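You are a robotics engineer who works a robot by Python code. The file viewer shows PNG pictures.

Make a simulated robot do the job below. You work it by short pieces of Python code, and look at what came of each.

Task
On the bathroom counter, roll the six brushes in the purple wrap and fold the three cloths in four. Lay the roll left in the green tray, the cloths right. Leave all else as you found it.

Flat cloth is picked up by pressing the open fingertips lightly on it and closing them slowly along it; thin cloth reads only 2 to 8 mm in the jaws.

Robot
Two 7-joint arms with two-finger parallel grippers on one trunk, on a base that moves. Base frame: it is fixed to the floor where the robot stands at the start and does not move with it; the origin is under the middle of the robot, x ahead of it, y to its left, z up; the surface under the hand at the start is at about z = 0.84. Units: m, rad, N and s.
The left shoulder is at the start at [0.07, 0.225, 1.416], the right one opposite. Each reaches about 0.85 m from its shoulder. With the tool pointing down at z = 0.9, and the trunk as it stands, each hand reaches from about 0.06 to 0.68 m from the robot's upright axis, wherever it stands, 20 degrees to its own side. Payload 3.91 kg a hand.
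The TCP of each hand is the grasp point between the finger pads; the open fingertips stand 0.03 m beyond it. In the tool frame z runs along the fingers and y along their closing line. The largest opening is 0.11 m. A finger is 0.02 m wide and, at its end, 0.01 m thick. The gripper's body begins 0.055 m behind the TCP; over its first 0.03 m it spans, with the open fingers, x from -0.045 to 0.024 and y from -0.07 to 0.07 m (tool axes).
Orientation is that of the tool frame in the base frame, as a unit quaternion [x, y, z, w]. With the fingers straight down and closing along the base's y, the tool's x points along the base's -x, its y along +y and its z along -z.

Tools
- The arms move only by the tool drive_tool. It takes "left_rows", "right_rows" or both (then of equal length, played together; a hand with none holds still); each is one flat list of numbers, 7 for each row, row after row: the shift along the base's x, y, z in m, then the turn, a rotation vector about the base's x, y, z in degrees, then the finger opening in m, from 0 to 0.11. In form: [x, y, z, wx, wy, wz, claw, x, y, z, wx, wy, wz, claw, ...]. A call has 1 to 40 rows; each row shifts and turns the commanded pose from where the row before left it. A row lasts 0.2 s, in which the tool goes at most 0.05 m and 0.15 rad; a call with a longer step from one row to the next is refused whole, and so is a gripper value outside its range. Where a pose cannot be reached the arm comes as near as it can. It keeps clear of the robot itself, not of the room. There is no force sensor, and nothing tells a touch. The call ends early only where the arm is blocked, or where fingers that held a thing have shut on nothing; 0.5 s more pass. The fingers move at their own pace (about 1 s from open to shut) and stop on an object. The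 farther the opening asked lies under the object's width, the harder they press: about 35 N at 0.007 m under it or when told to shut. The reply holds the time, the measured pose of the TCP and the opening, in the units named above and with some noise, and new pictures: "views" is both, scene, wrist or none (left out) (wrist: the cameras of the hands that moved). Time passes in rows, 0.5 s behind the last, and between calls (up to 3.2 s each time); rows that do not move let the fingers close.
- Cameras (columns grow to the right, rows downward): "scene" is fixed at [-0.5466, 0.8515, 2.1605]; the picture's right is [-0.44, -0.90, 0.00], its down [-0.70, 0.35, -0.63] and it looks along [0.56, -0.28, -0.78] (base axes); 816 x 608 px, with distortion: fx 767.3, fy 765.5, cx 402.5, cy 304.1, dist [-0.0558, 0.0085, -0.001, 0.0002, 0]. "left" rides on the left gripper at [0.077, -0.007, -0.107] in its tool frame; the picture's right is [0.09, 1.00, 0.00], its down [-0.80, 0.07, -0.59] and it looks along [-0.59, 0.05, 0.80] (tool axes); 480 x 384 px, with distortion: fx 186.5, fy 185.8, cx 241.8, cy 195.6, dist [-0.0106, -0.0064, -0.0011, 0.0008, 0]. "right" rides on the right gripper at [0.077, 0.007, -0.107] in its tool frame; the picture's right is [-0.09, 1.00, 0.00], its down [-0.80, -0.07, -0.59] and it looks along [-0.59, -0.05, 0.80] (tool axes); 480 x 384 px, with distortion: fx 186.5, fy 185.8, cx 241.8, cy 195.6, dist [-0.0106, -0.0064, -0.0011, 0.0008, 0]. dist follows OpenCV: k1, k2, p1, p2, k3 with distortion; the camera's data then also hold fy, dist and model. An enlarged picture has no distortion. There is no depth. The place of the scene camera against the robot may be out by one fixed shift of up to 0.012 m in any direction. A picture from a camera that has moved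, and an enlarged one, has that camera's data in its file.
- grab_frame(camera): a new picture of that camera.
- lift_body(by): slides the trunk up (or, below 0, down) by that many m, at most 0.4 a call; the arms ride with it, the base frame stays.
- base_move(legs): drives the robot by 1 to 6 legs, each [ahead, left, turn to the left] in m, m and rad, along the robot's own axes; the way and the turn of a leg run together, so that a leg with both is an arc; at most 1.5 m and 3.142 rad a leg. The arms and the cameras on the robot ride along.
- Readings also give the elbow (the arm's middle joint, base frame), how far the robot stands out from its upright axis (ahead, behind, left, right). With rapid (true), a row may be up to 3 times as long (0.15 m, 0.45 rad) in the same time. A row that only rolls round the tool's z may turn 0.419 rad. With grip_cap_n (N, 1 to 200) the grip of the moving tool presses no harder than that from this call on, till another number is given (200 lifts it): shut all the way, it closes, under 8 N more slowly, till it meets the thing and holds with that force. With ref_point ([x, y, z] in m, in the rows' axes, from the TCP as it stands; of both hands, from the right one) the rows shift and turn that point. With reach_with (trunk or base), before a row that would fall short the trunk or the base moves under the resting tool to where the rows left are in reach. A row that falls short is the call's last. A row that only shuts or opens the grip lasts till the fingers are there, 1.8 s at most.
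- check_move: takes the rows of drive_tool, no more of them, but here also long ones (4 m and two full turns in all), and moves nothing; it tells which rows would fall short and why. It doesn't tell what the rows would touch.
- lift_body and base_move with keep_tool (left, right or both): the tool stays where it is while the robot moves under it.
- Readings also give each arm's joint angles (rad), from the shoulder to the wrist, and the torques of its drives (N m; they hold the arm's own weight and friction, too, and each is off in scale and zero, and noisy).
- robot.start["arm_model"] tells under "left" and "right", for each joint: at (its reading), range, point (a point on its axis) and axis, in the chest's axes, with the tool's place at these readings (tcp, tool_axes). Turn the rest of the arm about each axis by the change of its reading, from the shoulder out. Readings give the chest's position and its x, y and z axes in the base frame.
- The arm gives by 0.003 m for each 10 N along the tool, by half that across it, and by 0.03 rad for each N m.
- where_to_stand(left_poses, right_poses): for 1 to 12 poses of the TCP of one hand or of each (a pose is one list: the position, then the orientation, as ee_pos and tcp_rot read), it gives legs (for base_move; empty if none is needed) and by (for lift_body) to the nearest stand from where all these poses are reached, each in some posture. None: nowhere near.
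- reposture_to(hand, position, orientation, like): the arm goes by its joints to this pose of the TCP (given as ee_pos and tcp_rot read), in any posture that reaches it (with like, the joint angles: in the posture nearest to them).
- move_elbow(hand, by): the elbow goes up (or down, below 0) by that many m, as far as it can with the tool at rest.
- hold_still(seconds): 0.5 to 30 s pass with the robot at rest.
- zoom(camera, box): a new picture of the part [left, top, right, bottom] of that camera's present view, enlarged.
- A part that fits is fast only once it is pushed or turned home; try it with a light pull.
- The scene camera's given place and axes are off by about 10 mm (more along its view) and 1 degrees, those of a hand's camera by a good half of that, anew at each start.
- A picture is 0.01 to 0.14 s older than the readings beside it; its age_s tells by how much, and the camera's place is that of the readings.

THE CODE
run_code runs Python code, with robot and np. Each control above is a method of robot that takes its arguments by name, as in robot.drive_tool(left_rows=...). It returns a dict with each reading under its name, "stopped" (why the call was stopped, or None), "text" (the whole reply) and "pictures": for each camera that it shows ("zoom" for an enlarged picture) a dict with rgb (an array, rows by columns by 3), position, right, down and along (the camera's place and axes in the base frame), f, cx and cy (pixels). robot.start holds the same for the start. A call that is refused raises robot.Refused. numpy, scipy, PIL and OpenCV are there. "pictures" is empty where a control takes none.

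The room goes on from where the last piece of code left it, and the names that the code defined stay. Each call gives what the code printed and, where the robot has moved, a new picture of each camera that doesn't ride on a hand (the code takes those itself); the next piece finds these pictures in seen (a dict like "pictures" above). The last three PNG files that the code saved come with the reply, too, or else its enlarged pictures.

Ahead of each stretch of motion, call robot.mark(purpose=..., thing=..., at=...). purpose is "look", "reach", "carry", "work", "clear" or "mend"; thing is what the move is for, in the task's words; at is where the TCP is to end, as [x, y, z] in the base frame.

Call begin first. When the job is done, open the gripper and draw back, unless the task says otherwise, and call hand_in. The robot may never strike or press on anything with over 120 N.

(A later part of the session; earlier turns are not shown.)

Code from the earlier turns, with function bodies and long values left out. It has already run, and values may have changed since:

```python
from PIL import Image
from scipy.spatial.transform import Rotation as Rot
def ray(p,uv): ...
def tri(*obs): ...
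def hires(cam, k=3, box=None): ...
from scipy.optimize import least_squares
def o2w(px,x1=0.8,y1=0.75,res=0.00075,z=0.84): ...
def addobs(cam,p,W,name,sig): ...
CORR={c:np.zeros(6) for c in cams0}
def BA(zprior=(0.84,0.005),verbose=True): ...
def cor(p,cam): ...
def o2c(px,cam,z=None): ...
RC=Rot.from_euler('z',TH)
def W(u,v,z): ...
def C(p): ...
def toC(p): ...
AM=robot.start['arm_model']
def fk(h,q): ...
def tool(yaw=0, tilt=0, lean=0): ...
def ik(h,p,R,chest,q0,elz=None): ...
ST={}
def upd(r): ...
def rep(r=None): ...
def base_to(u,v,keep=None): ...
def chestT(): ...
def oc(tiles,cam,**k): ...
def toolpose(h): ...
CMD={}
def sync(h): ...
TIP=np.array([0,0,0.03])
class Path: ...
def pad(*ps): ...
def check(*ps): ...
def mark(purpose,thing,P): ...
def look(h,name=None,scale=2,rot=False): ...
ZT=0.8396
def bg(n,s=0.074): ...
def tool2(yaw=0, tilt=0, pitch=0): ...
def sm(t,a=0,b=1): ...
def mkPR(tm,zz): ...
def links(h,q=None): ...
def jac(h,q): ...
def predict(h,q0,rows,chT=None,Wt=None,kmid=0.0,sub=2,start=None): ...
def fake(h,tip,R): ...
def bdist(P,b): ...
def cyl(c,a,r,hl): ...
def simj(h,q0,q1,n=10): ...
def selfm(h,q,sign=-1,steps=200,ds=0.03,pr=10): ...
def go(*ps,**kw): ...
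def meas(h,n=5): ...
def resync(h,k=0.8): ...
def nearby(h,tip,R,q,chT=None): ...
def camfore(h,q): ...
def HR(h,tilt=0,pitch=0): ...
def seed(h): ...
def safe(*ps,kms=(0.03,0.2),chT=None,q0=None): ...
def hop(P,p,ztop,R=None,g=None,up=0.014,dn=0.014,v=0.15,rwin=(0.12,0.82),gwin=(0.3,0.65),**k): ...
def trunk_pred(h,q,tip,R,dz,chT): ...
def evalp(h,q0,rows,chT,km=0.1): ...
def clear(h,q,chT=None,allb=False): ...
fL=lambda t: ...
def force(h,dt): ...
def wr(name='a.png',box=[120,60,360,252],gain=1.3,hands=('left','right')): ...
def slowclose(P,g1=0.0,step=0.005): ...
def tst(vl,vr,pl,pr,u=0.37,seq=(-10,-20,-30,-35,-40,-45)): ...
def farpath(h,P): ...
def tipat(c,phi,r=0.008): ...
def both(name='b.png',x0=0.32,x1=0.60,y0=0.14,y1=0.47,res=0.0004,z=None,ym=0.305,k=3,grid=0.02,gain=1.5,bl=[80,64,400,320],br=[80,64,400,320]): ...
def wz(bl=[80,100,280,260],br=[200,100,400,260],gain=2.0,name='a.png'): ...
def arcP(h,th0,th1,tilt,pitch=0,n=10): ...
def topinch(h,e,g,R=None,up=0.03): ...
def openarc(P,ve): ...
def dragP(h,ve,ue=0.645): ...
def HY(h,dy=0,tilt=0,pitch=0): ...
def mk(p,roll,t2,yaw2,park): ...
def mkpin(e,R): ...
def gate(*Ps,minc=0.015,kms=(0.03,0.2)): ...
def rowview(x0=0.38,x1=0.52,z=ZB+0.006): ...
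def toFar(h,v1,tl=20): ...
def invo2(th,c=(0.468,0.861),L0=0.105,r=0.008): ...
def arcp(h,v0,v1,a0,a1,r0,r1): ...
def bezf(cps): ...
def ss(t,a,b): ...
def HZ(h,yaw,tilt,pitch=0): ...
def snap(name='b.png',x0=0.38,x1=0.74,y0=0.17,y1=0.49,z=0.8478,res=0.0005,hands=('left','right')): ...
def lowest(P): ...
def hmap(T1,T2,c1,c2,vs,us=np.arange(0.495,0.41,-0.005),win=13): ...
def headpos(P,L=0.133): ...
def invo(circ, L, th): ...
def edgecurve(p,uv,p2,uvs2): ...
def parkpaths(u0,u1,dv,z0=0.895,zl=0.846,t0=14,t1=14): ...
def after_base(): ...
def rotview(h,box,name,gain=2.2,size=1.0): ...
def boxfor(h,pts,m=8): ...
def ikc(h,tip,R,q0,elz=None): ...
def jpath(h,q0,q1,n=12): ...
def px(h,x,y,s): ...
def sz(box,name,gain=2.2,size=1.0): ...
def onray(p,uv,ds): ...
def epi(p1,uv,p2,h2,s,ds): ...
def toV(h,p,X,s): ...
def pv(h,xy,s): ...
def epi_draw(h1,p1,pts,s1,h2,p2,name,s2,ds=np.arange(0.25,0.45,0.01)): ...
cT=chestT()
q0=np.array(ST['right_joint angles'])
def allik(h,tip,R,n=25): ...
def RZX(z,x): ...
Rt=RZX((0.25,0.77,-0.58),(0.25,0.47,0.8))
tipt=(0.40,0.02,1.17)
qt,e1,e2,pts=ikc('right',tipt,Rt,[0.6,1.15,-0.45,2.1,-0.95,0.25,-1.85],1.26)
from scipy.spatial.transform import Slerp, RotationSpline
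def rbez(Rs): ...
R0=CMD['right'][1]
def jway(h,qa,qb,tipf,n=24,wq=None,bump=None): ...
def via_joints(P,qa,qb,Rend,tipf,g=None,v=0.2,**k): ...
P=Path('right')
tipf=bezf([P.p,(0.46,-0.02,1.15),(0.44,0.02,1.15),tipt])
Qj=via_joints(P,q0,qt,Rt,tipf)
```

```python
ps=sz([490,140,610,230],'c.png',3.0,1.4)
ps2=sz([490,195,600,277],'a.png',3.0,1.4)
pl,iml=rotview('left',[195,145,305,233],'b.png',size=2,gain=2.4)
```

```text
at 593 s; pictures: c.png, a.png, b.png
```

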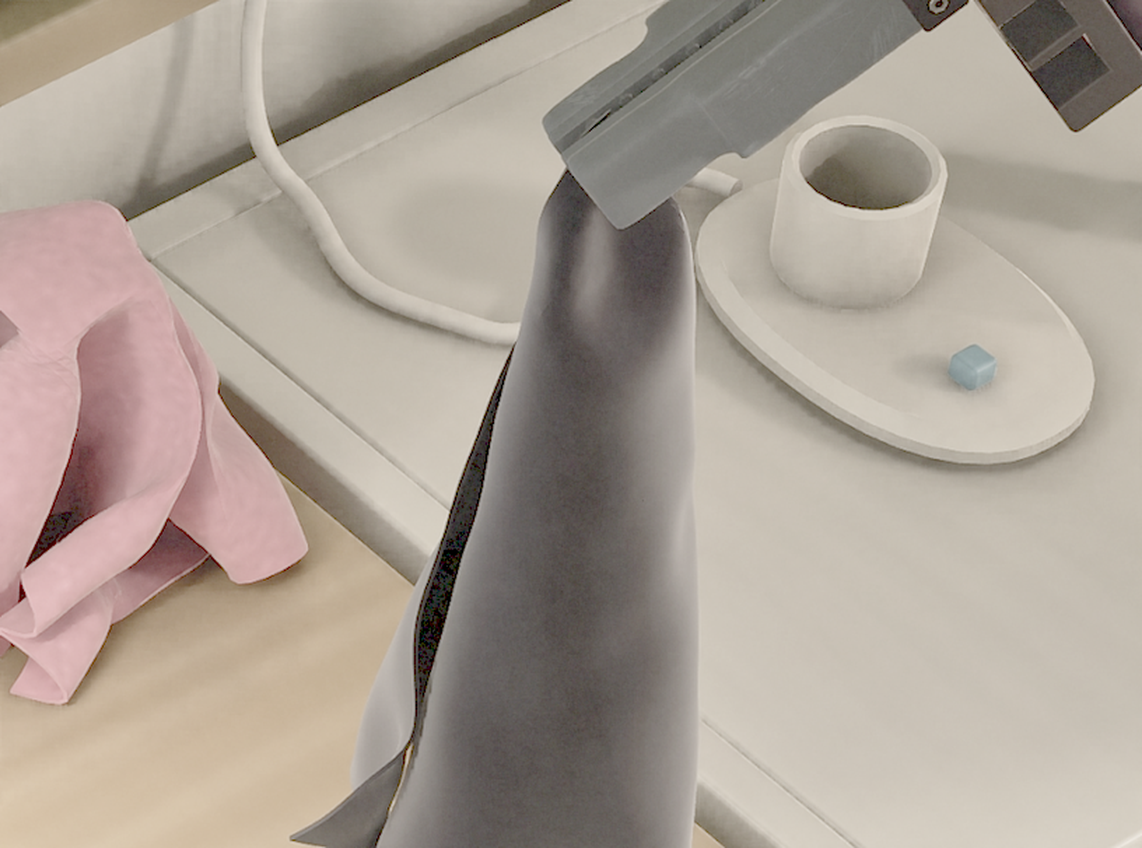

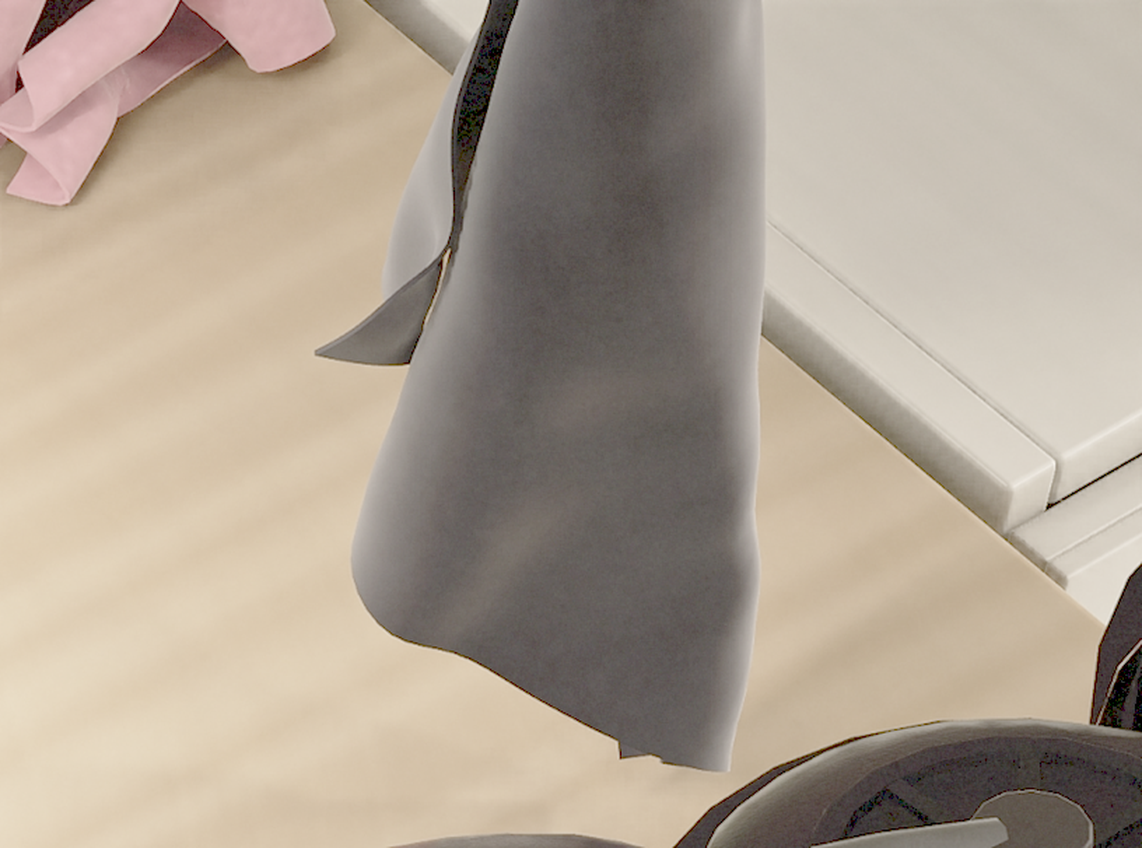

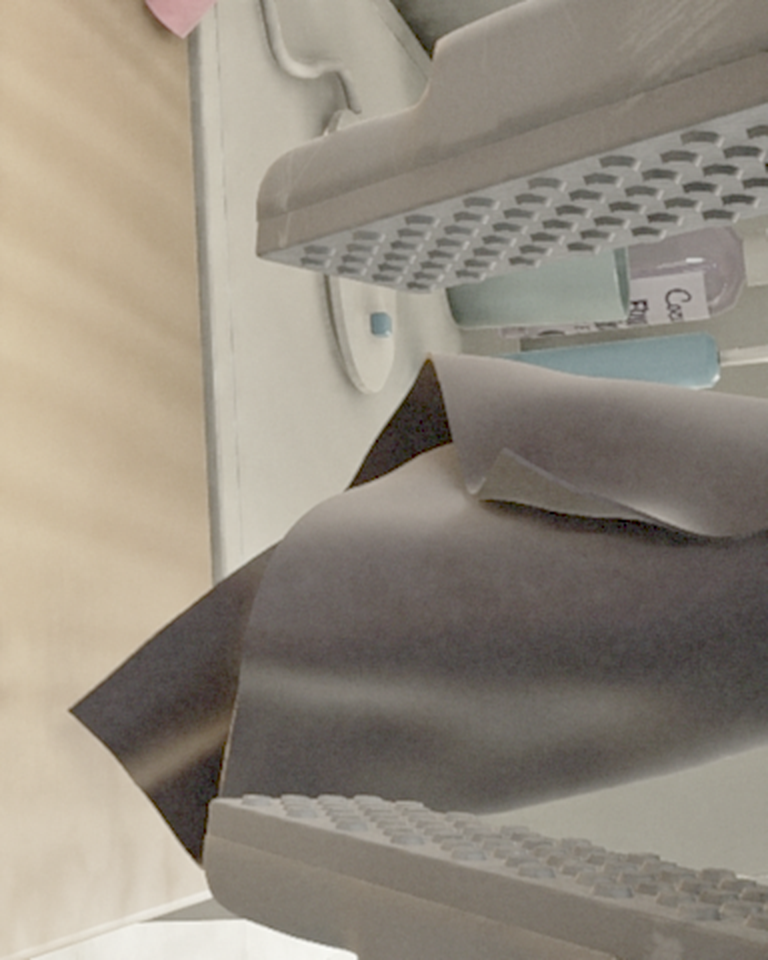

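```python
def T2(a,b):
    X,e=tri(*[(p,pv(h,xy,s)) for h,p,xy,s in (a,b)]); return C(X),np.round(np.abs(e).max(),1)
A=CMD['right'][0]+CMD['right'][1].apply(TIP)
for sxy,lxy in [((315,352),(507,452)),((408,364),(480,492)),((445,250),(690,528)),((385,300),(590,490))]:
    X,e=T2(('scene',ps2,sxy,1.4),('left',pl,lxy,2)); print(np.round(X,4),e,'|A| %.3f'%np.linalg.norm(X-A))
epi_draw('scene',ps2,[(315,352),(360,362),(408,364),(385,300),(445,250)],1.4,'left',pl,'b.png',2,ds=np.arange(1.65,1.85,0.01))
print(CORR)
```

```text
[0.4197 0.0551 0.9778] 0.5 |A| 0.196
[0.4145 0.0329 0.9665] 3.2 |A| 0.204
[0.4037 0.0382 1.0105] 0.6 |A| 0.161
[0.4125 0.0439 0.992 ] 0.3 |A| 0.180
{'left': array([-0.00119851, -0.00562661, -0.00530222,  0.00959533,  0.00241261, -0.00340785]), 'right': array([-0.00049181, -0.00060786, -0.0025981 ,  0.00001013,  0.00107981,  0.00400387]), 'scene': array([-0.00470454, -0.00511322,  0.01318201,  0.00911407, -0.00907123,  0.01460798])}
at 593 s; pictures: b.png
```

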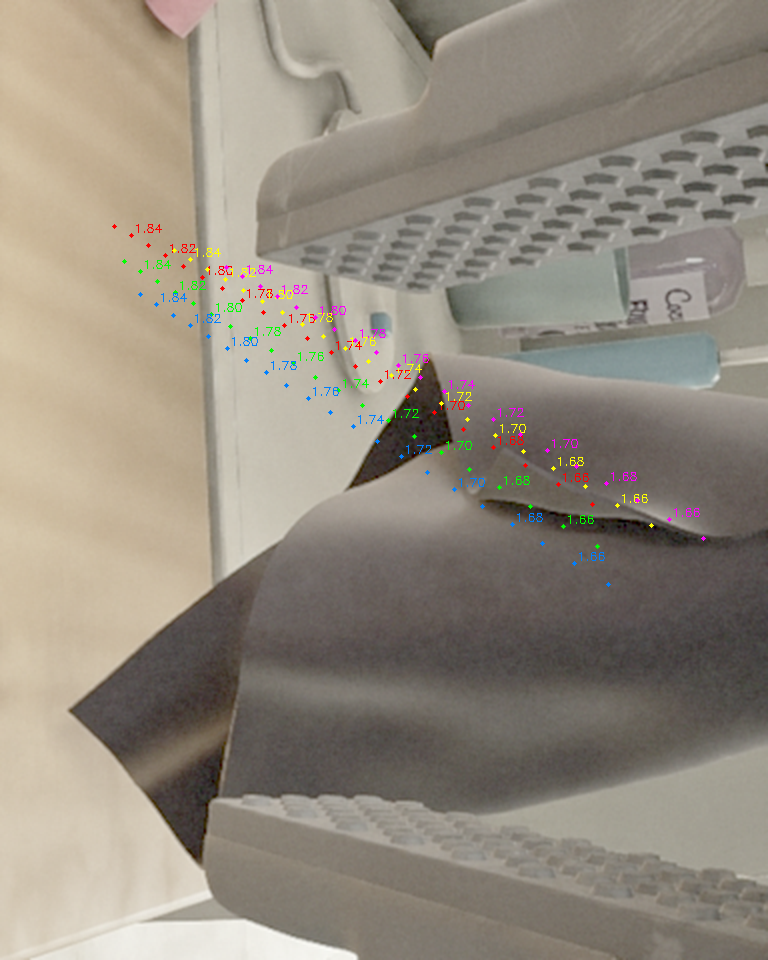

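```python
RL=HZ('left',-9,0,68); dL=RL.as_matrix()[:,2]; print(dL,RL.as_matrix()[:,0])
tgt=np.array([0.413,0.034,0.979])
P=Path('left'); P.curve(bezf([P.p,tgt-dL*0.11,tgt-dL*0.05]),RL,0.03,v=0.18,gwin=(0,0.4))
if gate(P):
    mark('reach','grey cloth: second corner',P)
    go(P,grip_cap_n=200)
    ps2=sz([470,195,590,285],'a.png',3.0,1.4)
    pl,iml=rotview('left',[160,120,320,248],'b.png',size=2,gain=2.4)
```

```text
[-0.14504351 -0.91576868 -0.37460659] [ 0.05860138  0.36999456 -0.92718385]
left 6 err 0.000 shel 0.009(j6,r4) cam 0.081 j6 0.25..0.73 |j5| 0.65 end [ 1.17  0.62 -1.65  1.36 -0.48  0.73  0.76]
left 6 err 0.000 shel 0.009(j6,r4) cam 0.081 j6 0.23..0.68 |j5| 0.70 end [ 1.06  0.6  -1.43  1.33 -0.7   0.68  0.61]
6 rows: every row is in reach
GATE CLOSED
at 593 s; pictures: scene
```

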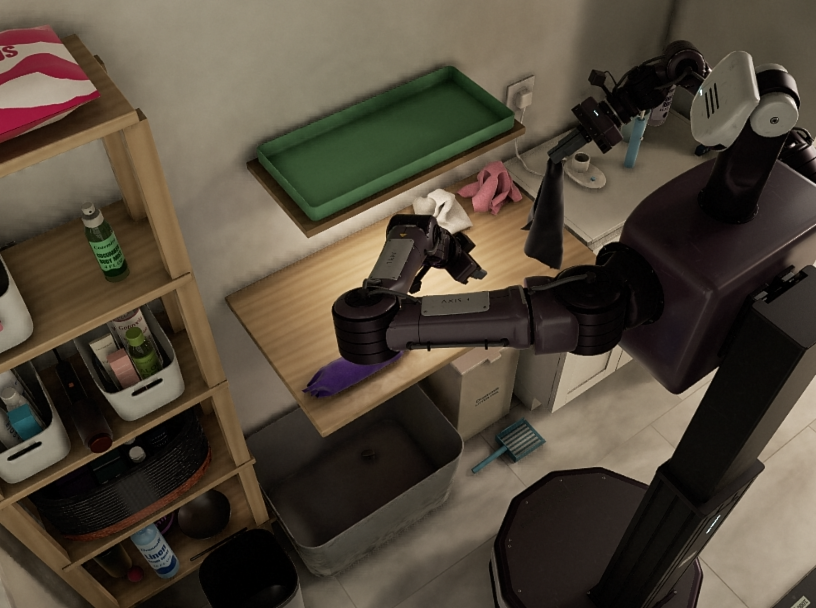

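```python
RL=HZ('left',-2,0,70); dL=RL.as_matrix()[:,2]
P=Path('left'); P.curve(bezf([P.p,tgt-dL*0.10,tgt-dL*0.05]),RL,0.03,v=0.18,gwin=(0,0.4))
if gate(P,minc=0.018):
    mark('reach','grey cloth: second corner',P)
    go(P,grip_cap_n=200)
    ps2=sz([470,195,590,285],'a.png',3.0,1.4)
    pl,iml=rotview('left',[160,120,320,248],'b.png',size=2,gain=2.4)
```

```text
left 6 err 0.000 shel 0.033(j6,r4) cam 0.081 j6 0.23..0.61 |j5| 0.64 end [ 1.1   0.7  -1.62  1.49 -0.35  0.61  0.84]
left 6 err 0.000 shel 0.034(j6,r4) cam 0.081 j6 0.22..0.57 |j5| 0.67 end [ 0.95  0.68 -1.38  1.47 -0.56  0.57  0.69]
6 rows: every row is in reach
["left joints allow a turn about the tool's z of: [4.363, -2.793]"]
left tip [0.4155 0.081  0.996 ] err mm [0.9 0.  0. ] deg [ 0.2  0.  -0.2] g 0.0304 el [0.21 0.53 1.24] q [ 1.13  0.7  -1.66  1.5  -0.31  0.61  0.86]
rows 6 chest z 1.3401 clock 594.9 wall 6s 20:01
left clear 0.050 ('j6', 'shelf')
at 595 s; pictures: scene, a.png, b.png
```

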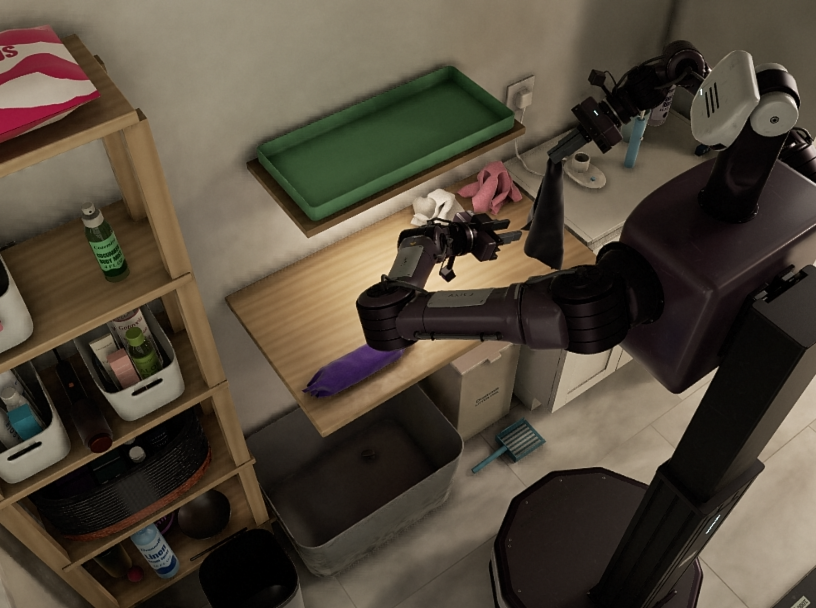

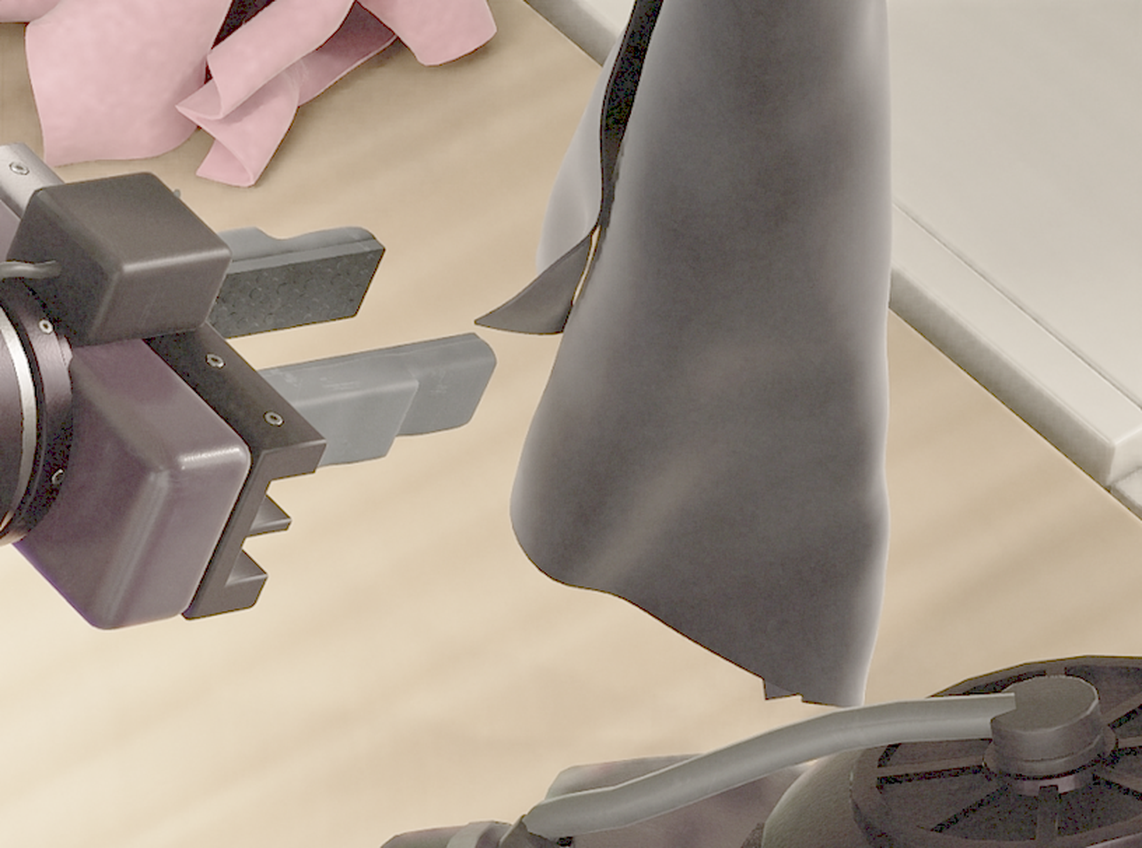

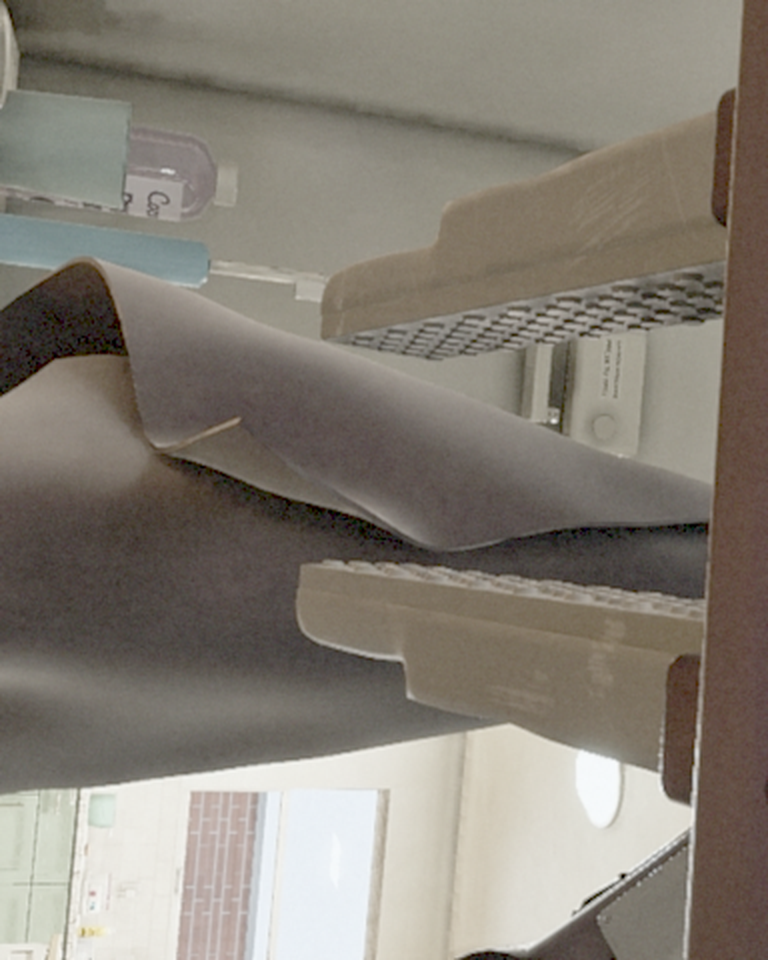

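```python
for sxy,lxy in [((475,321),(240,420)),((565,332),(168,450)),((357,316),(322,341)),((384,250),(437,360)),((588,238),(400,530))]:
    X,e=T2(('scene',ps2,sxy,1.4),('left',pl,lxy,2)); print(np.round(X,4),e)
def tipm(h):
    R=RC.inv()*Rot.from_quat(ST[h+'_tcp_rot']); return C(ST[h+'_ee_pos'])+R.apply(TIP),R.as_matrix()
t,M=tipm('left')
for s in (-1,1):
    for x in (0.01,-0.01): print(s,x,np.round(t+M[:,1]*s*0.0152+M[:,0]*x,4))
```

```text
[0.4201 0.0558 0.9779] 0.9
[0.4138 0.033  0.967 ] 2.9
[0.4312 0.0826 0.9862] 1.1
[0.4309 0.0773 1.0045] 1.5
[0.4034 0.0411 1.0094] 1.3
-1 0.01 [0.4004 0.0851 0.9866]
-1 -0.01 [0.4001 0.0782 1.0054]
1 0.01 [0.4308 0.0839 0.9866]
1 -0.01 [0.4305 0.077  1.0054]
at 595 s; pictures: none, as the robot has not moved
```

```python
P=Path('left'); P.line([0.414,0.0345,0.9785],v=0.08); P.grip(0.0)
mark('reach','grey cloth: second corner',P)
go(P,grip_cap_n=20)
ps2=sz([470,195,590,285],'a.png',3.0,1.2)
pl,iml=rotview('left',[160,120,320,248],'b.png',size=2,gain=2.4)
```

```text
["left joints allow a turn about the tool's z of: [4.538, -2.967]"]
left tip [0.4148 0.0345 0.9785] err mm [ 0.9 -0.1  0.1] deg [ 0.2  0.  -0.2] g 0.002 el [0.22 0.49 1.22] q [ 1.09  0.57 -1.65  1.42 -0.3   0.55  0.86]
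rows 6 chest z 1.3401 clock 598.0 wall 10s 20:01
left clear 0.058 ('j5', 'shelf')
at 599 s; pictures: scene, a.png, b.png
```

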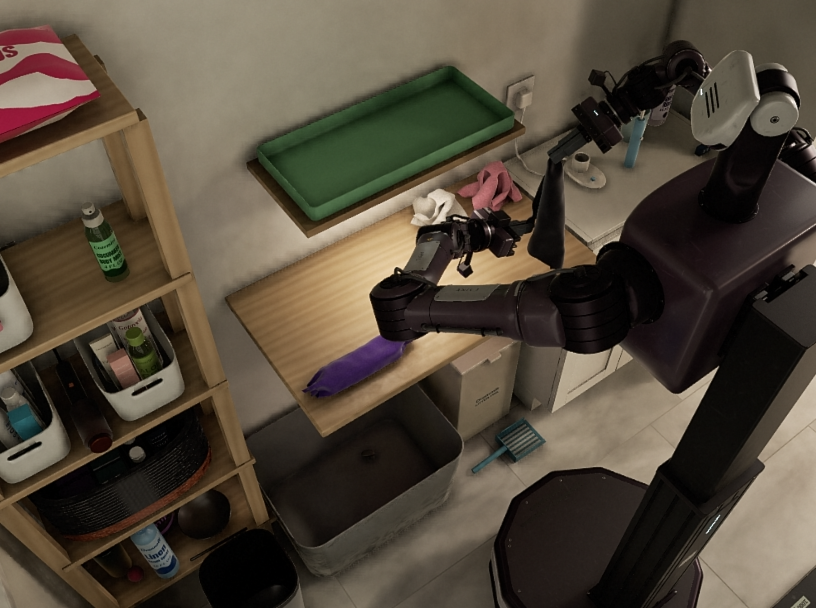

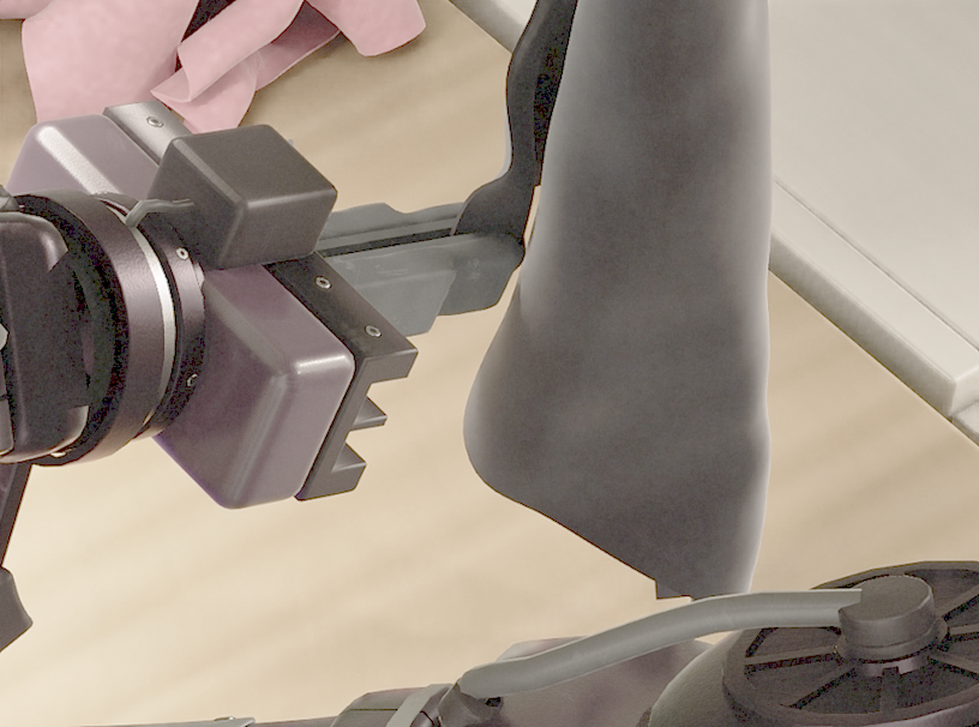

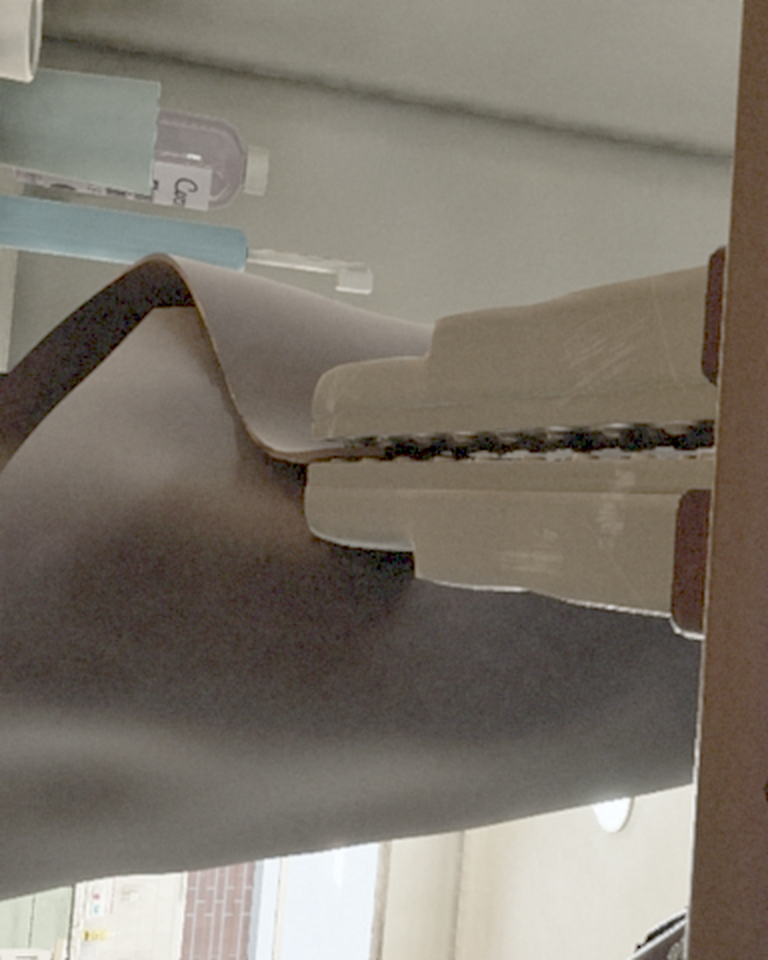

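```python
PR=Path('right'); PL=Path('left')
a0=PR.p.copy(); d0=PL.p.copy(); a1=np.array([0.365,-0.055,1.115]); 
RR=RZX((0.2,0.74,-0.64),(0.2,0.6,0.75))*Rot.from_euler('z',-40,degrees=True); print(RR.as_matrix().round(2))
RL1=HZ('left',0,12,25)
N=12
r0=d0-a0; th0=np.arctan2(r0[1],-r0[2])
sR=Slerp([0,1],Rot.concatenate([PR.R,RR])); sL=Slerp([0,1],Rot.concatenate([PL.R,RL1]))
for k in range(1,N+1):
    t=ss(k/N,0,1); a=a0+(a1-a0)*t; th=th0+(np.pi/2-th0)*t; r=0.190+0.003*t
    PR._add(a,sR(t),0.0); PL._add(a+[r0[0]*(1-t),r*np.sin(th),-r*np.cos(th)],sL(t),0.0)
if gate(PL,PR,minc=0.018):
    mark('work','grey cloth: spread it',PL)
    go(PL,PR)
    ps2=sz(boxfor('scene',[(0.36,-0.1,1.15),(0.36,0.2,1.15),(0.36,-0.1,0.84),(0.36,0.2,0.84)],15),'a.png',3.0,1.3)
    pl,iml=rotview('left',[60,0,420,288],'b.png',size=1.6,gain=2.2)
    pr,imr=rotview('right',[60,0,420,288],'c.png',size=1.6,gain=2.2)
```

```text
[[-0.46  0.86  0.2 ]
 [ 0.65  0.17  0.74]
 [ 0.61  0.47 -0.64]]
left 12 err 0.000 shel 0.050(body,r5) cam 0.081 j6 -0.00..0.54 |j5| 1.16 end [ 1.63  0.75 -1.51  2.08 -1.16 -0.    1.3 ]
left 12 err 0.000 shel 0.050(body,r5) cam 0.081 j6 -0.10..0.54 |j5| 1.37 end [ 1.37  0.71 -1.21  2.05 -1.37 -0.1   1.24]
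right 12 err 0.000  cam 0.081 j6 0.13..0.36 |j5| 1.33 end [ 0.38  1.27 -0.31  2.06 -1.1   0.36 -2.87]
right 12 err 0.000  cam 0.081 j6 0.15..0.42 |j5| 1.28 end [ 0.66  1.41 -0.68  2.08 -0.92  0.42 -2.81]
12 rows: every row is in reach
["left joints allow a turn about the tool's z of: [4.538, -1.745]", "right joints allow a turn about the tool's z of: [5.934, -0.175]"]
left tip [0.3657 0.1359 1.1148] err mm [ 0.5 -2.1 -0.2] deg [ 0.2 -0.3 -0.1] g 0.002 el [0.22 0.54 1.38] q [ 1.74  0.74 -1.63  2.1  -1.08  0.02  1.35]
right tip [ 0.366  -0.0532  1.1154] err mm [1.2 1.6 0.3] deg [ 0.4 -0.1  0.5] g 0.0024 el [ 0.04 -0.39  1.27] q [ 0.39  1.31 -0.35  2.07 -1.05  0.39 -2.87]
rows 12 chest z 1.3412 clock 601.7 wall 12s 20:03
left clear 0.081 ('body', 'shelf')
right clear 0.135 ('body', 'shelf')
at 603 s; pictures: scene, a.png, b.png, c.png
```

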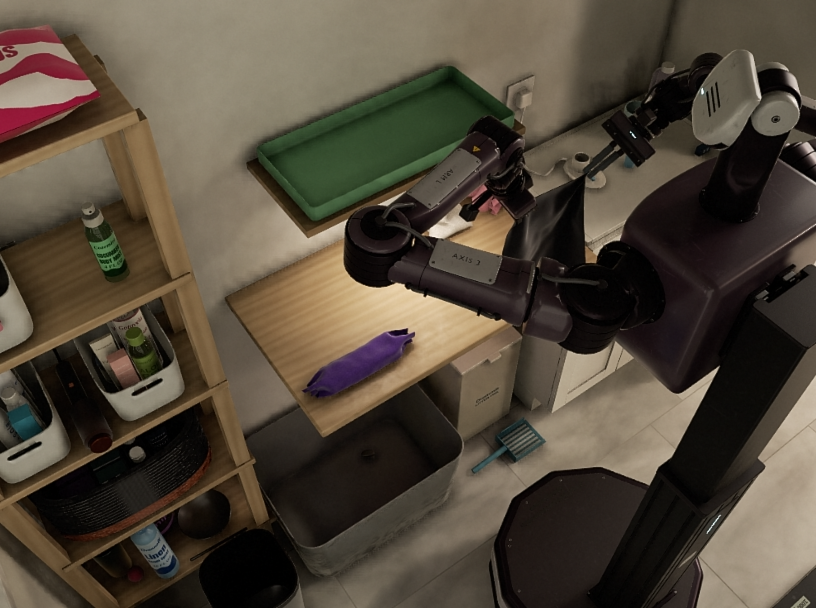

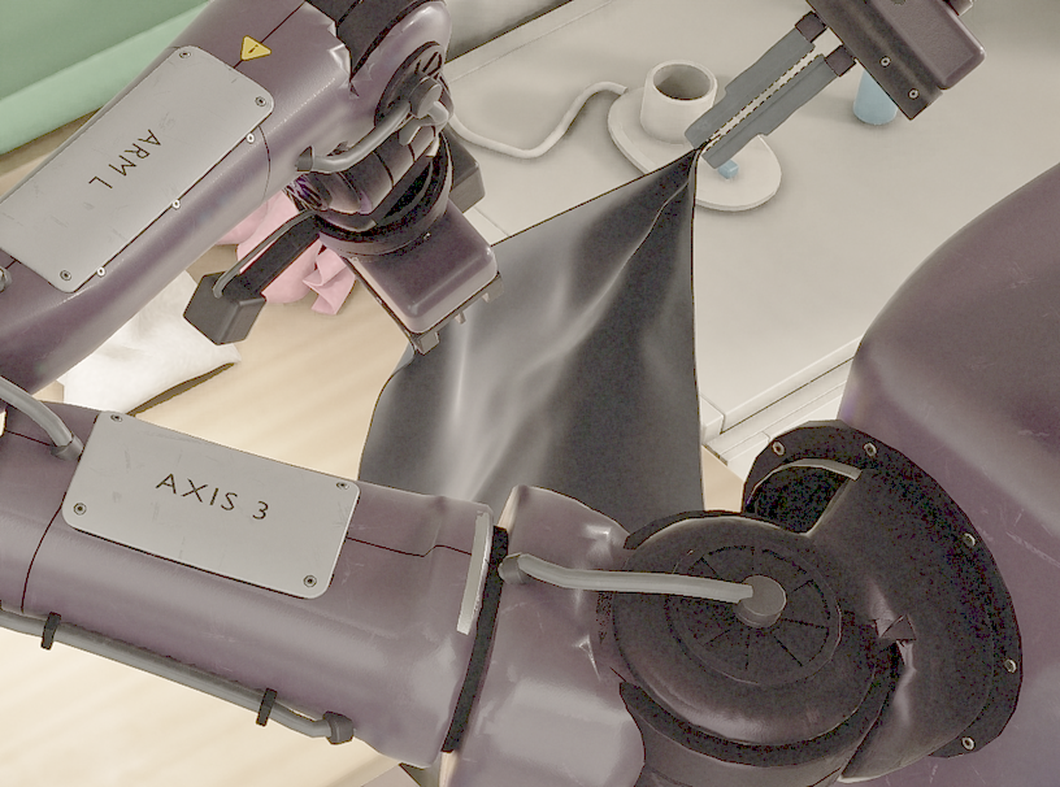

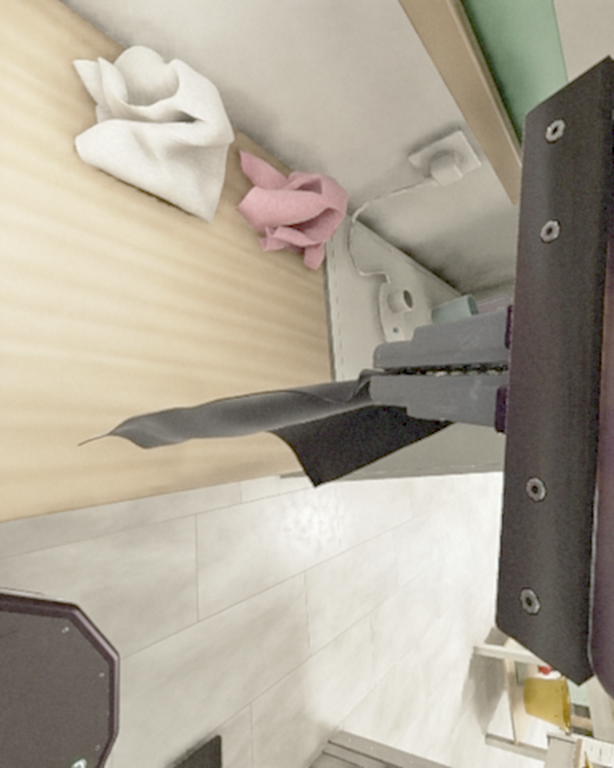

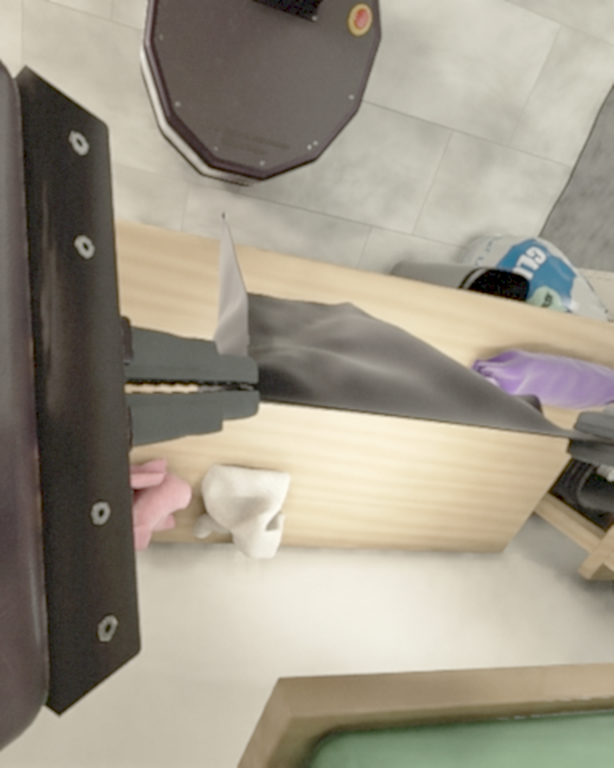

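```python
X,e=T2(('left',pl,(315,486),1.6),('right',pr,(224,214),1.6)); print('B',X,e,np.linalg.norm(X-tipm('right')[0]))
tl=tipm('left')[0]
for x in onray(pl,pv('left',(80,445),1.6),np.arange(0.26,0.40,0.02)): print(np.round(x,3),'%.3f'%np.linalg.norm(x-tl),toV('right',pr,W(*x),1.6).round(),toV('scene',ps2,W(*x),1.3).round())
pl,iml=rotview('left',[170,130,310,242],'b.png',size=1.6,gain=2.4)
ps2=sz([555,150,615,195],'a.png',3.2,1.0)
```

```text
B [ 0.29552443 -0.02613509  0.9032719 ] 3.2 0.2251858519410633
[0.353 0.185 0.955] 0.167 [438. 336.] [319. 584.]
[0.354 0.178 0.937] 0.184 [417. 330.] [324. 601.]
[0.355 0.172 0.918] 0.201 [399. 325.] [330. 618.]
[0.357 0.165 0.899] 0.218 [382. 320.] [335. 634.]
[0.358 0.159 0.88 ] 0.236 [366. 316.] [341. 650.]
[0.359 0.152 0.861] 0.254 [351. 312.] [346. 666.]
[0.36  0.146 0.842] 0.273 [338. 309.] [351. 681.]
[0.361 0.139 0.823] 0.292 [325. 305.] [356. 696.]
at 604 s; pictures: b.png, a.png
```

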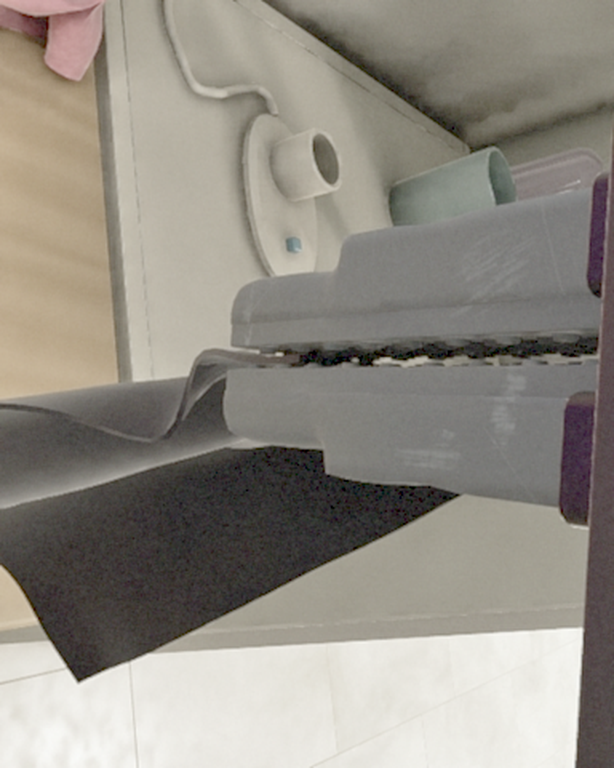

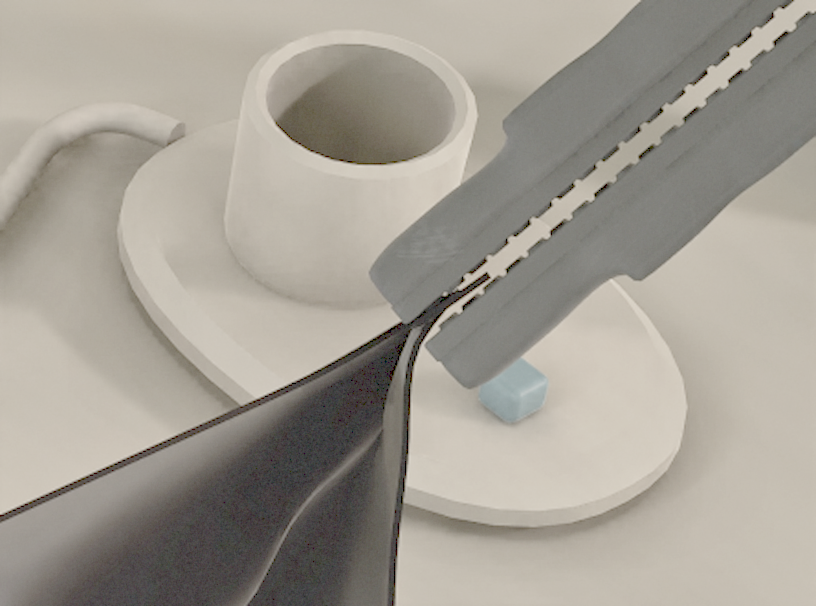

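```python
PR=Path('right'); PL=Path('left')
f=bezf([(0.365,0,1.115),(0.27,0.08,1.13),(0.245,0.17,1.02),(0.26,0.185,0.90),(0.40,0.185,0.885),(0.49,0.185,0.862)])
RL2=HZ('left',0,28,10)
PL.curve(lambda t:f(t)+[0,0.138-0.003*ss(t,0,0.15),-0.008*ss(t,0.7,1)],RL2,v=0.16,rwin=(0.3,0.9))
sp=[]
for p,R,g in PL.rows:
    sp.append(p)
n=len(sp)
for k,p in enumerate(sp):
    s=min(1,(k+1)/3); PR._add(p+[0,-0.193+0.007*s,0.008*ss((k+1)/n,0.6,1)],PR.R,0.0)
for p,_,_ in PL.rows: print(np.round(p,3),end=' ')
print(lowest(PL)[-1],lowest(PR)[-1])
ok=gate(PL,PR,minc=0.018)
```

```text
[0.354 0.147 1.116] [0.333 0.166 1.114] [0.313 0.189 1.105] [0.297 0.212 1.09 ] [0.286 0.234 1.07 ] [0.279 0.253 1.046] [0.278 0.271 1.02 ] [0.283 0.286 0.993] [0.295 0.298 0.965] [0.312 0.307 0.941] [0.335 0.313 0.92 ] [0.362 0.316 0.903] [0.39  0.318 0.888] [0.419 0.319 0.876] [0.449 0.32  0.865] [0.476 0.32  0.858] [0.49  0.32  0.854] 8 12
left 17 err 0.000 coun 0.052(body,r17) cam 0.081 j6 -0.46..0.03 |j5| 1.10 end [ 1.14  0.85 -1.75  1.55 -0.51 -0.37  0.43]
left 17 err 0.000 coun 0.052(body,r17) cam 0.081 j6 -0.54..0.02 |j5| 1.17 end [ 0.73  0.84 -1.17  1.53 -0.66 -0.5   0.16]
right 17 err 0.000 coun 0.017(body,r17) cam 0.081 j6 -0.19..0.35 |j5| 1.03 end [ 1.02  0.49 -1.62  1.15 -0.43  0.28 -2.96]
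right 17 err 0.000 coun 0.017(body,r17) cam 0.081 j6 -0.20..0.36 |j5| 1.00 end [ 1.06  0.49 -1.7   1.16 -0.37  0.3  -2.9 ]
17 rows: every row is in reach
GATE CLOSED
at 604 s; pictures: scene
```

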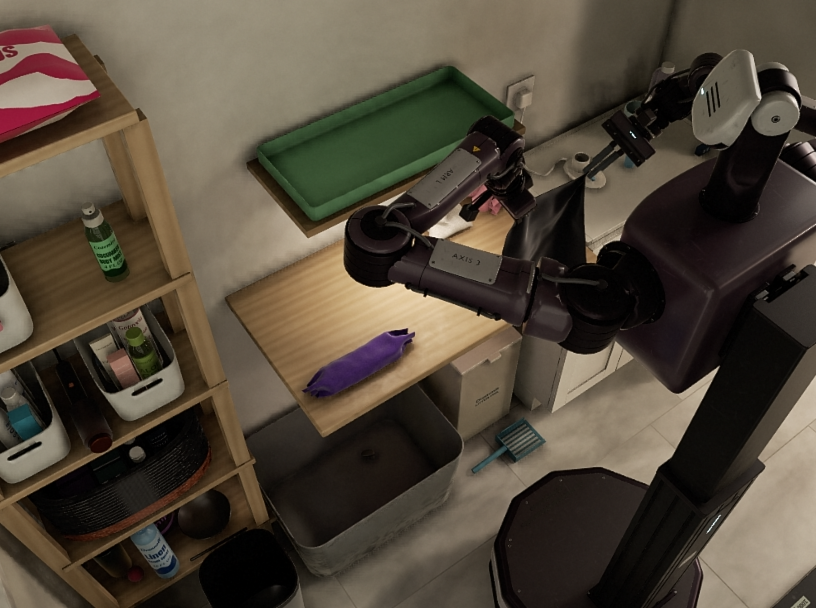

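```python
PR=Path('right'); PL=Path('left')
f=bezf([(0.365,0,1.115),(0.24,0.10,1.16),(0.215,0.185,1.04),(0.25,0.185,0.89),(0.40,0.185,0.885),(0.49,0.185,0.862)])
PL.curve(lambda t:f(t)+[0,0.138-0.003*ss(t,0,0.15),-0.008*ss(t,0.7,1)],RL2,v=0.17,rwin=(0.3,0.9))
RR2=RZX((0.2,0.64,-0.74),(0.2,0.7,0.65))*Rot.from_euler('z',-28,degrees=True); sR=Slerp([0,1],Rot.concatenate([PR.R,RR2])); n=len(PL.rows)
for k,(p,_,_) in enumerate(PL.rows):
    s=min(1,(k+1)/3); PR._add(p+[0,-0.193+0.007*s,0.006*ss((k+1)/n,0.6,1)],sR(ss((k+1)/n,0.4,1)),0.0)
for p,_,_ in PL.rows: print(np.round(p,3),end=' ')
print(lowest(PL)[-1],lowest(PR)[-1])
if gate(PL,PR,minc=0.018):
    mark('work','grey cloth: lay it out flat',PL)
    go(PL,PR)
    ps2=sz(boxfor('scene',[(0.55,0.08,0.86),(0.55,0.38,0.86),(0.3,0.08,0.76),(0.3,0.38,0.76)],10),'a.png',2.6,1.3)
    pl,iml=rotview('left',[0,0,480,384],'b.png',size=1.6,gain=2.2)
    pr,imr=rotview('right',[0,0,480,384],'c.png',size=1.6,gain=2.2)
```

```text
[0.354 0.147 1.119] [0.332 0.165 1.123] [0.309 0.187 1.122] [0.288 0.211 1.113] [0.271 0.234 1.098] [0.261 0.255 1.075] [0.257 0.273 1.049] [0.26  0.288 1.02 ] [0.269 0.299 0.991] [0.285 0.307 0.963] [0.305 0.313 0.939] [0.33  0.316 0.918] [0.358 0.318 0.901] [0.387 0.319 0.887] [0.417 0.32  0.875] [0.448 0.32  0.865] [0.476 0.32  0.858] [0.49  0.32  0.854] 8 11
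left 18 err 0.000 coun 0.052(body,r18) cam 0.081 j6 -0.67..0.05 |j5| 1.31 end [ 0.44  0.72 -0.73  1.51 -0.75 -0.64 -0.09]
left 18 err 0.045 coun 0.052(body,r18) cam 0.081 j6 -0.66..0.03 |j5| 1.47 end [ 0.47  0.74 -0.78  1.52 -0.74 -0.62 -0.06]
right 18 err 0.000 coun 0.034(body,r18) cam 0.081 j6 -0.29..0.35 |j5| 1.03 end [ 0.89  0.44 -1.28  1.14 -0.73  0.01 -2.96]
right 18 err 0.000 shel 0.060(fore,r18) coun 0.034(body,r18) cam 0.081 j6 -0.27..0.36 |j5| 1.00 end [ 0.99  0.46 -1.48  1.16 -0.62  0.09 -2.83]
18 rows: every row is in reach
["left joints allow a turn about the tool's z of: [3.84, -4.538]", "right joints allow a turn about the tool's z of: [4.712, -0.873]"]
left tip [0.4904 0.3208 0.854 ] err mm [0.4 0.8 0. ] deg [ 0.1  0.  -0.1] g 0.002 el [0.15 0.56 1.2 ] q [ 0.82  0.86 -1.29  1.55 -0.64 -0.49  0.22]
right tip [0.4899 0.1352 0.861 ] err mm [0.  1.1 1. ] deg [ 0.1 -0.   0.4] g 0.0024 el [ 0.2  -0.21  1.16] q [ 0.84  0.44 -1.21  1.16 -0.77 -0.01 -3.01]
rows 18 chest z 1.3403 clock 608.4 wall 23s 20:05
left clear 0.054 ('body', 'counter')
right clear 0.037 ('body', 'counter')
at 609 s; pictures: scene, a.png, b.png, c.png
```

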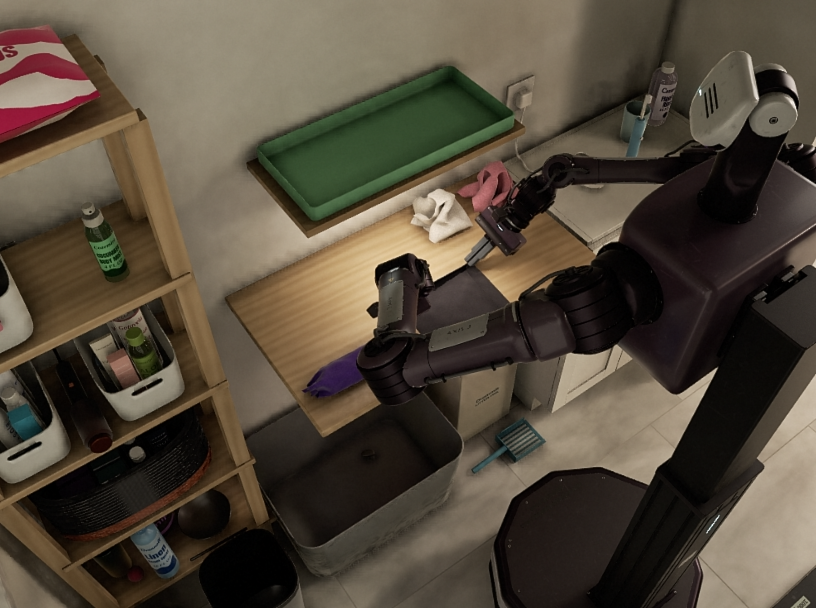

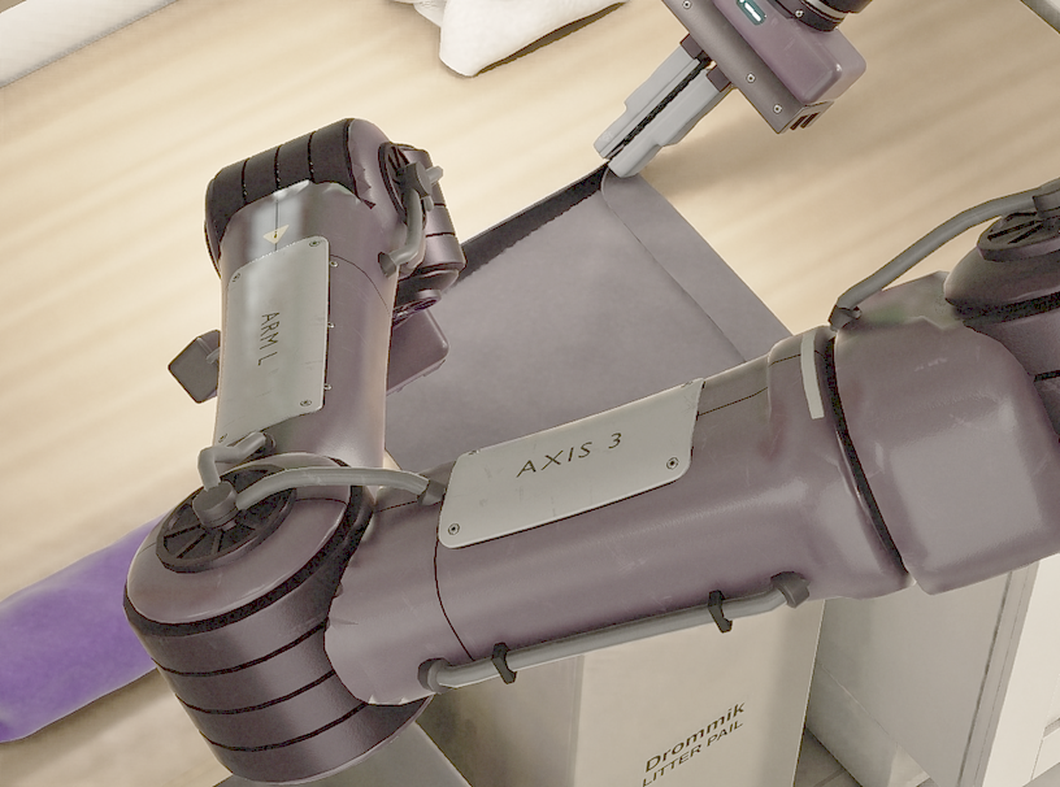

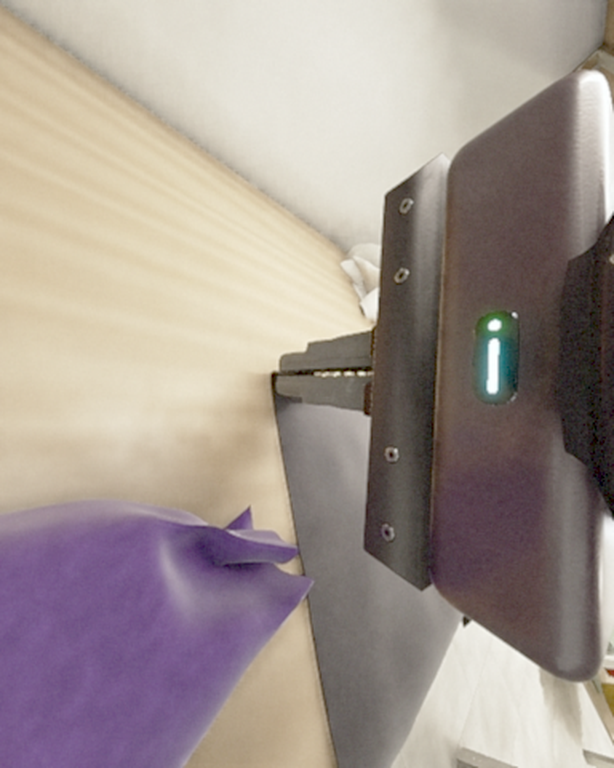

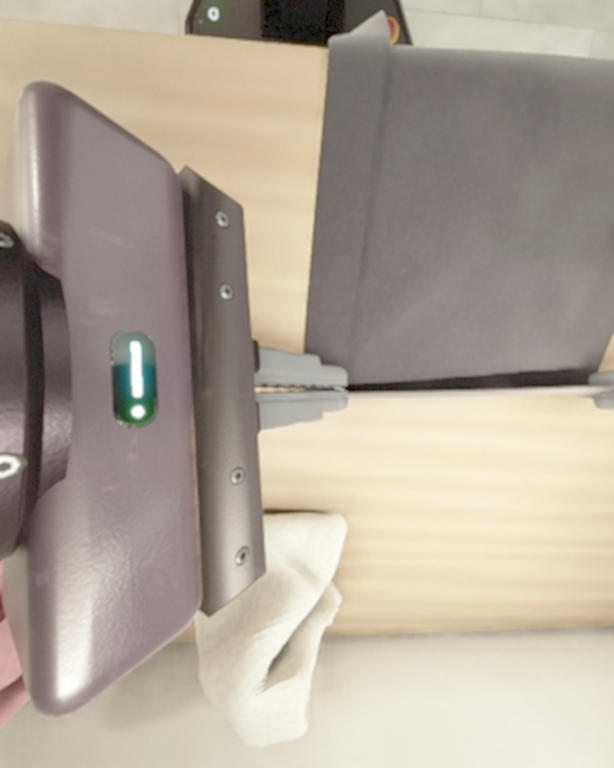

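```python
Image.fromarray(oc(hires('right',3,[0,0,320,260]),'right',x0=0.27,x1=0.55,y0=0.06,y1=0.36,z=ZT+0.002,res=0.00033,grid=0.02,gain=2.0)).save('c.png')
ps2=sz([440,245,520,305],'a.png',2.8,1.3)
pr,imr=rotview('right',[0,100,130,204],'b.png',size=1.6,gain=2.2)
```

```text
at 609 s; pictures: c.png, a.png, b.png
```

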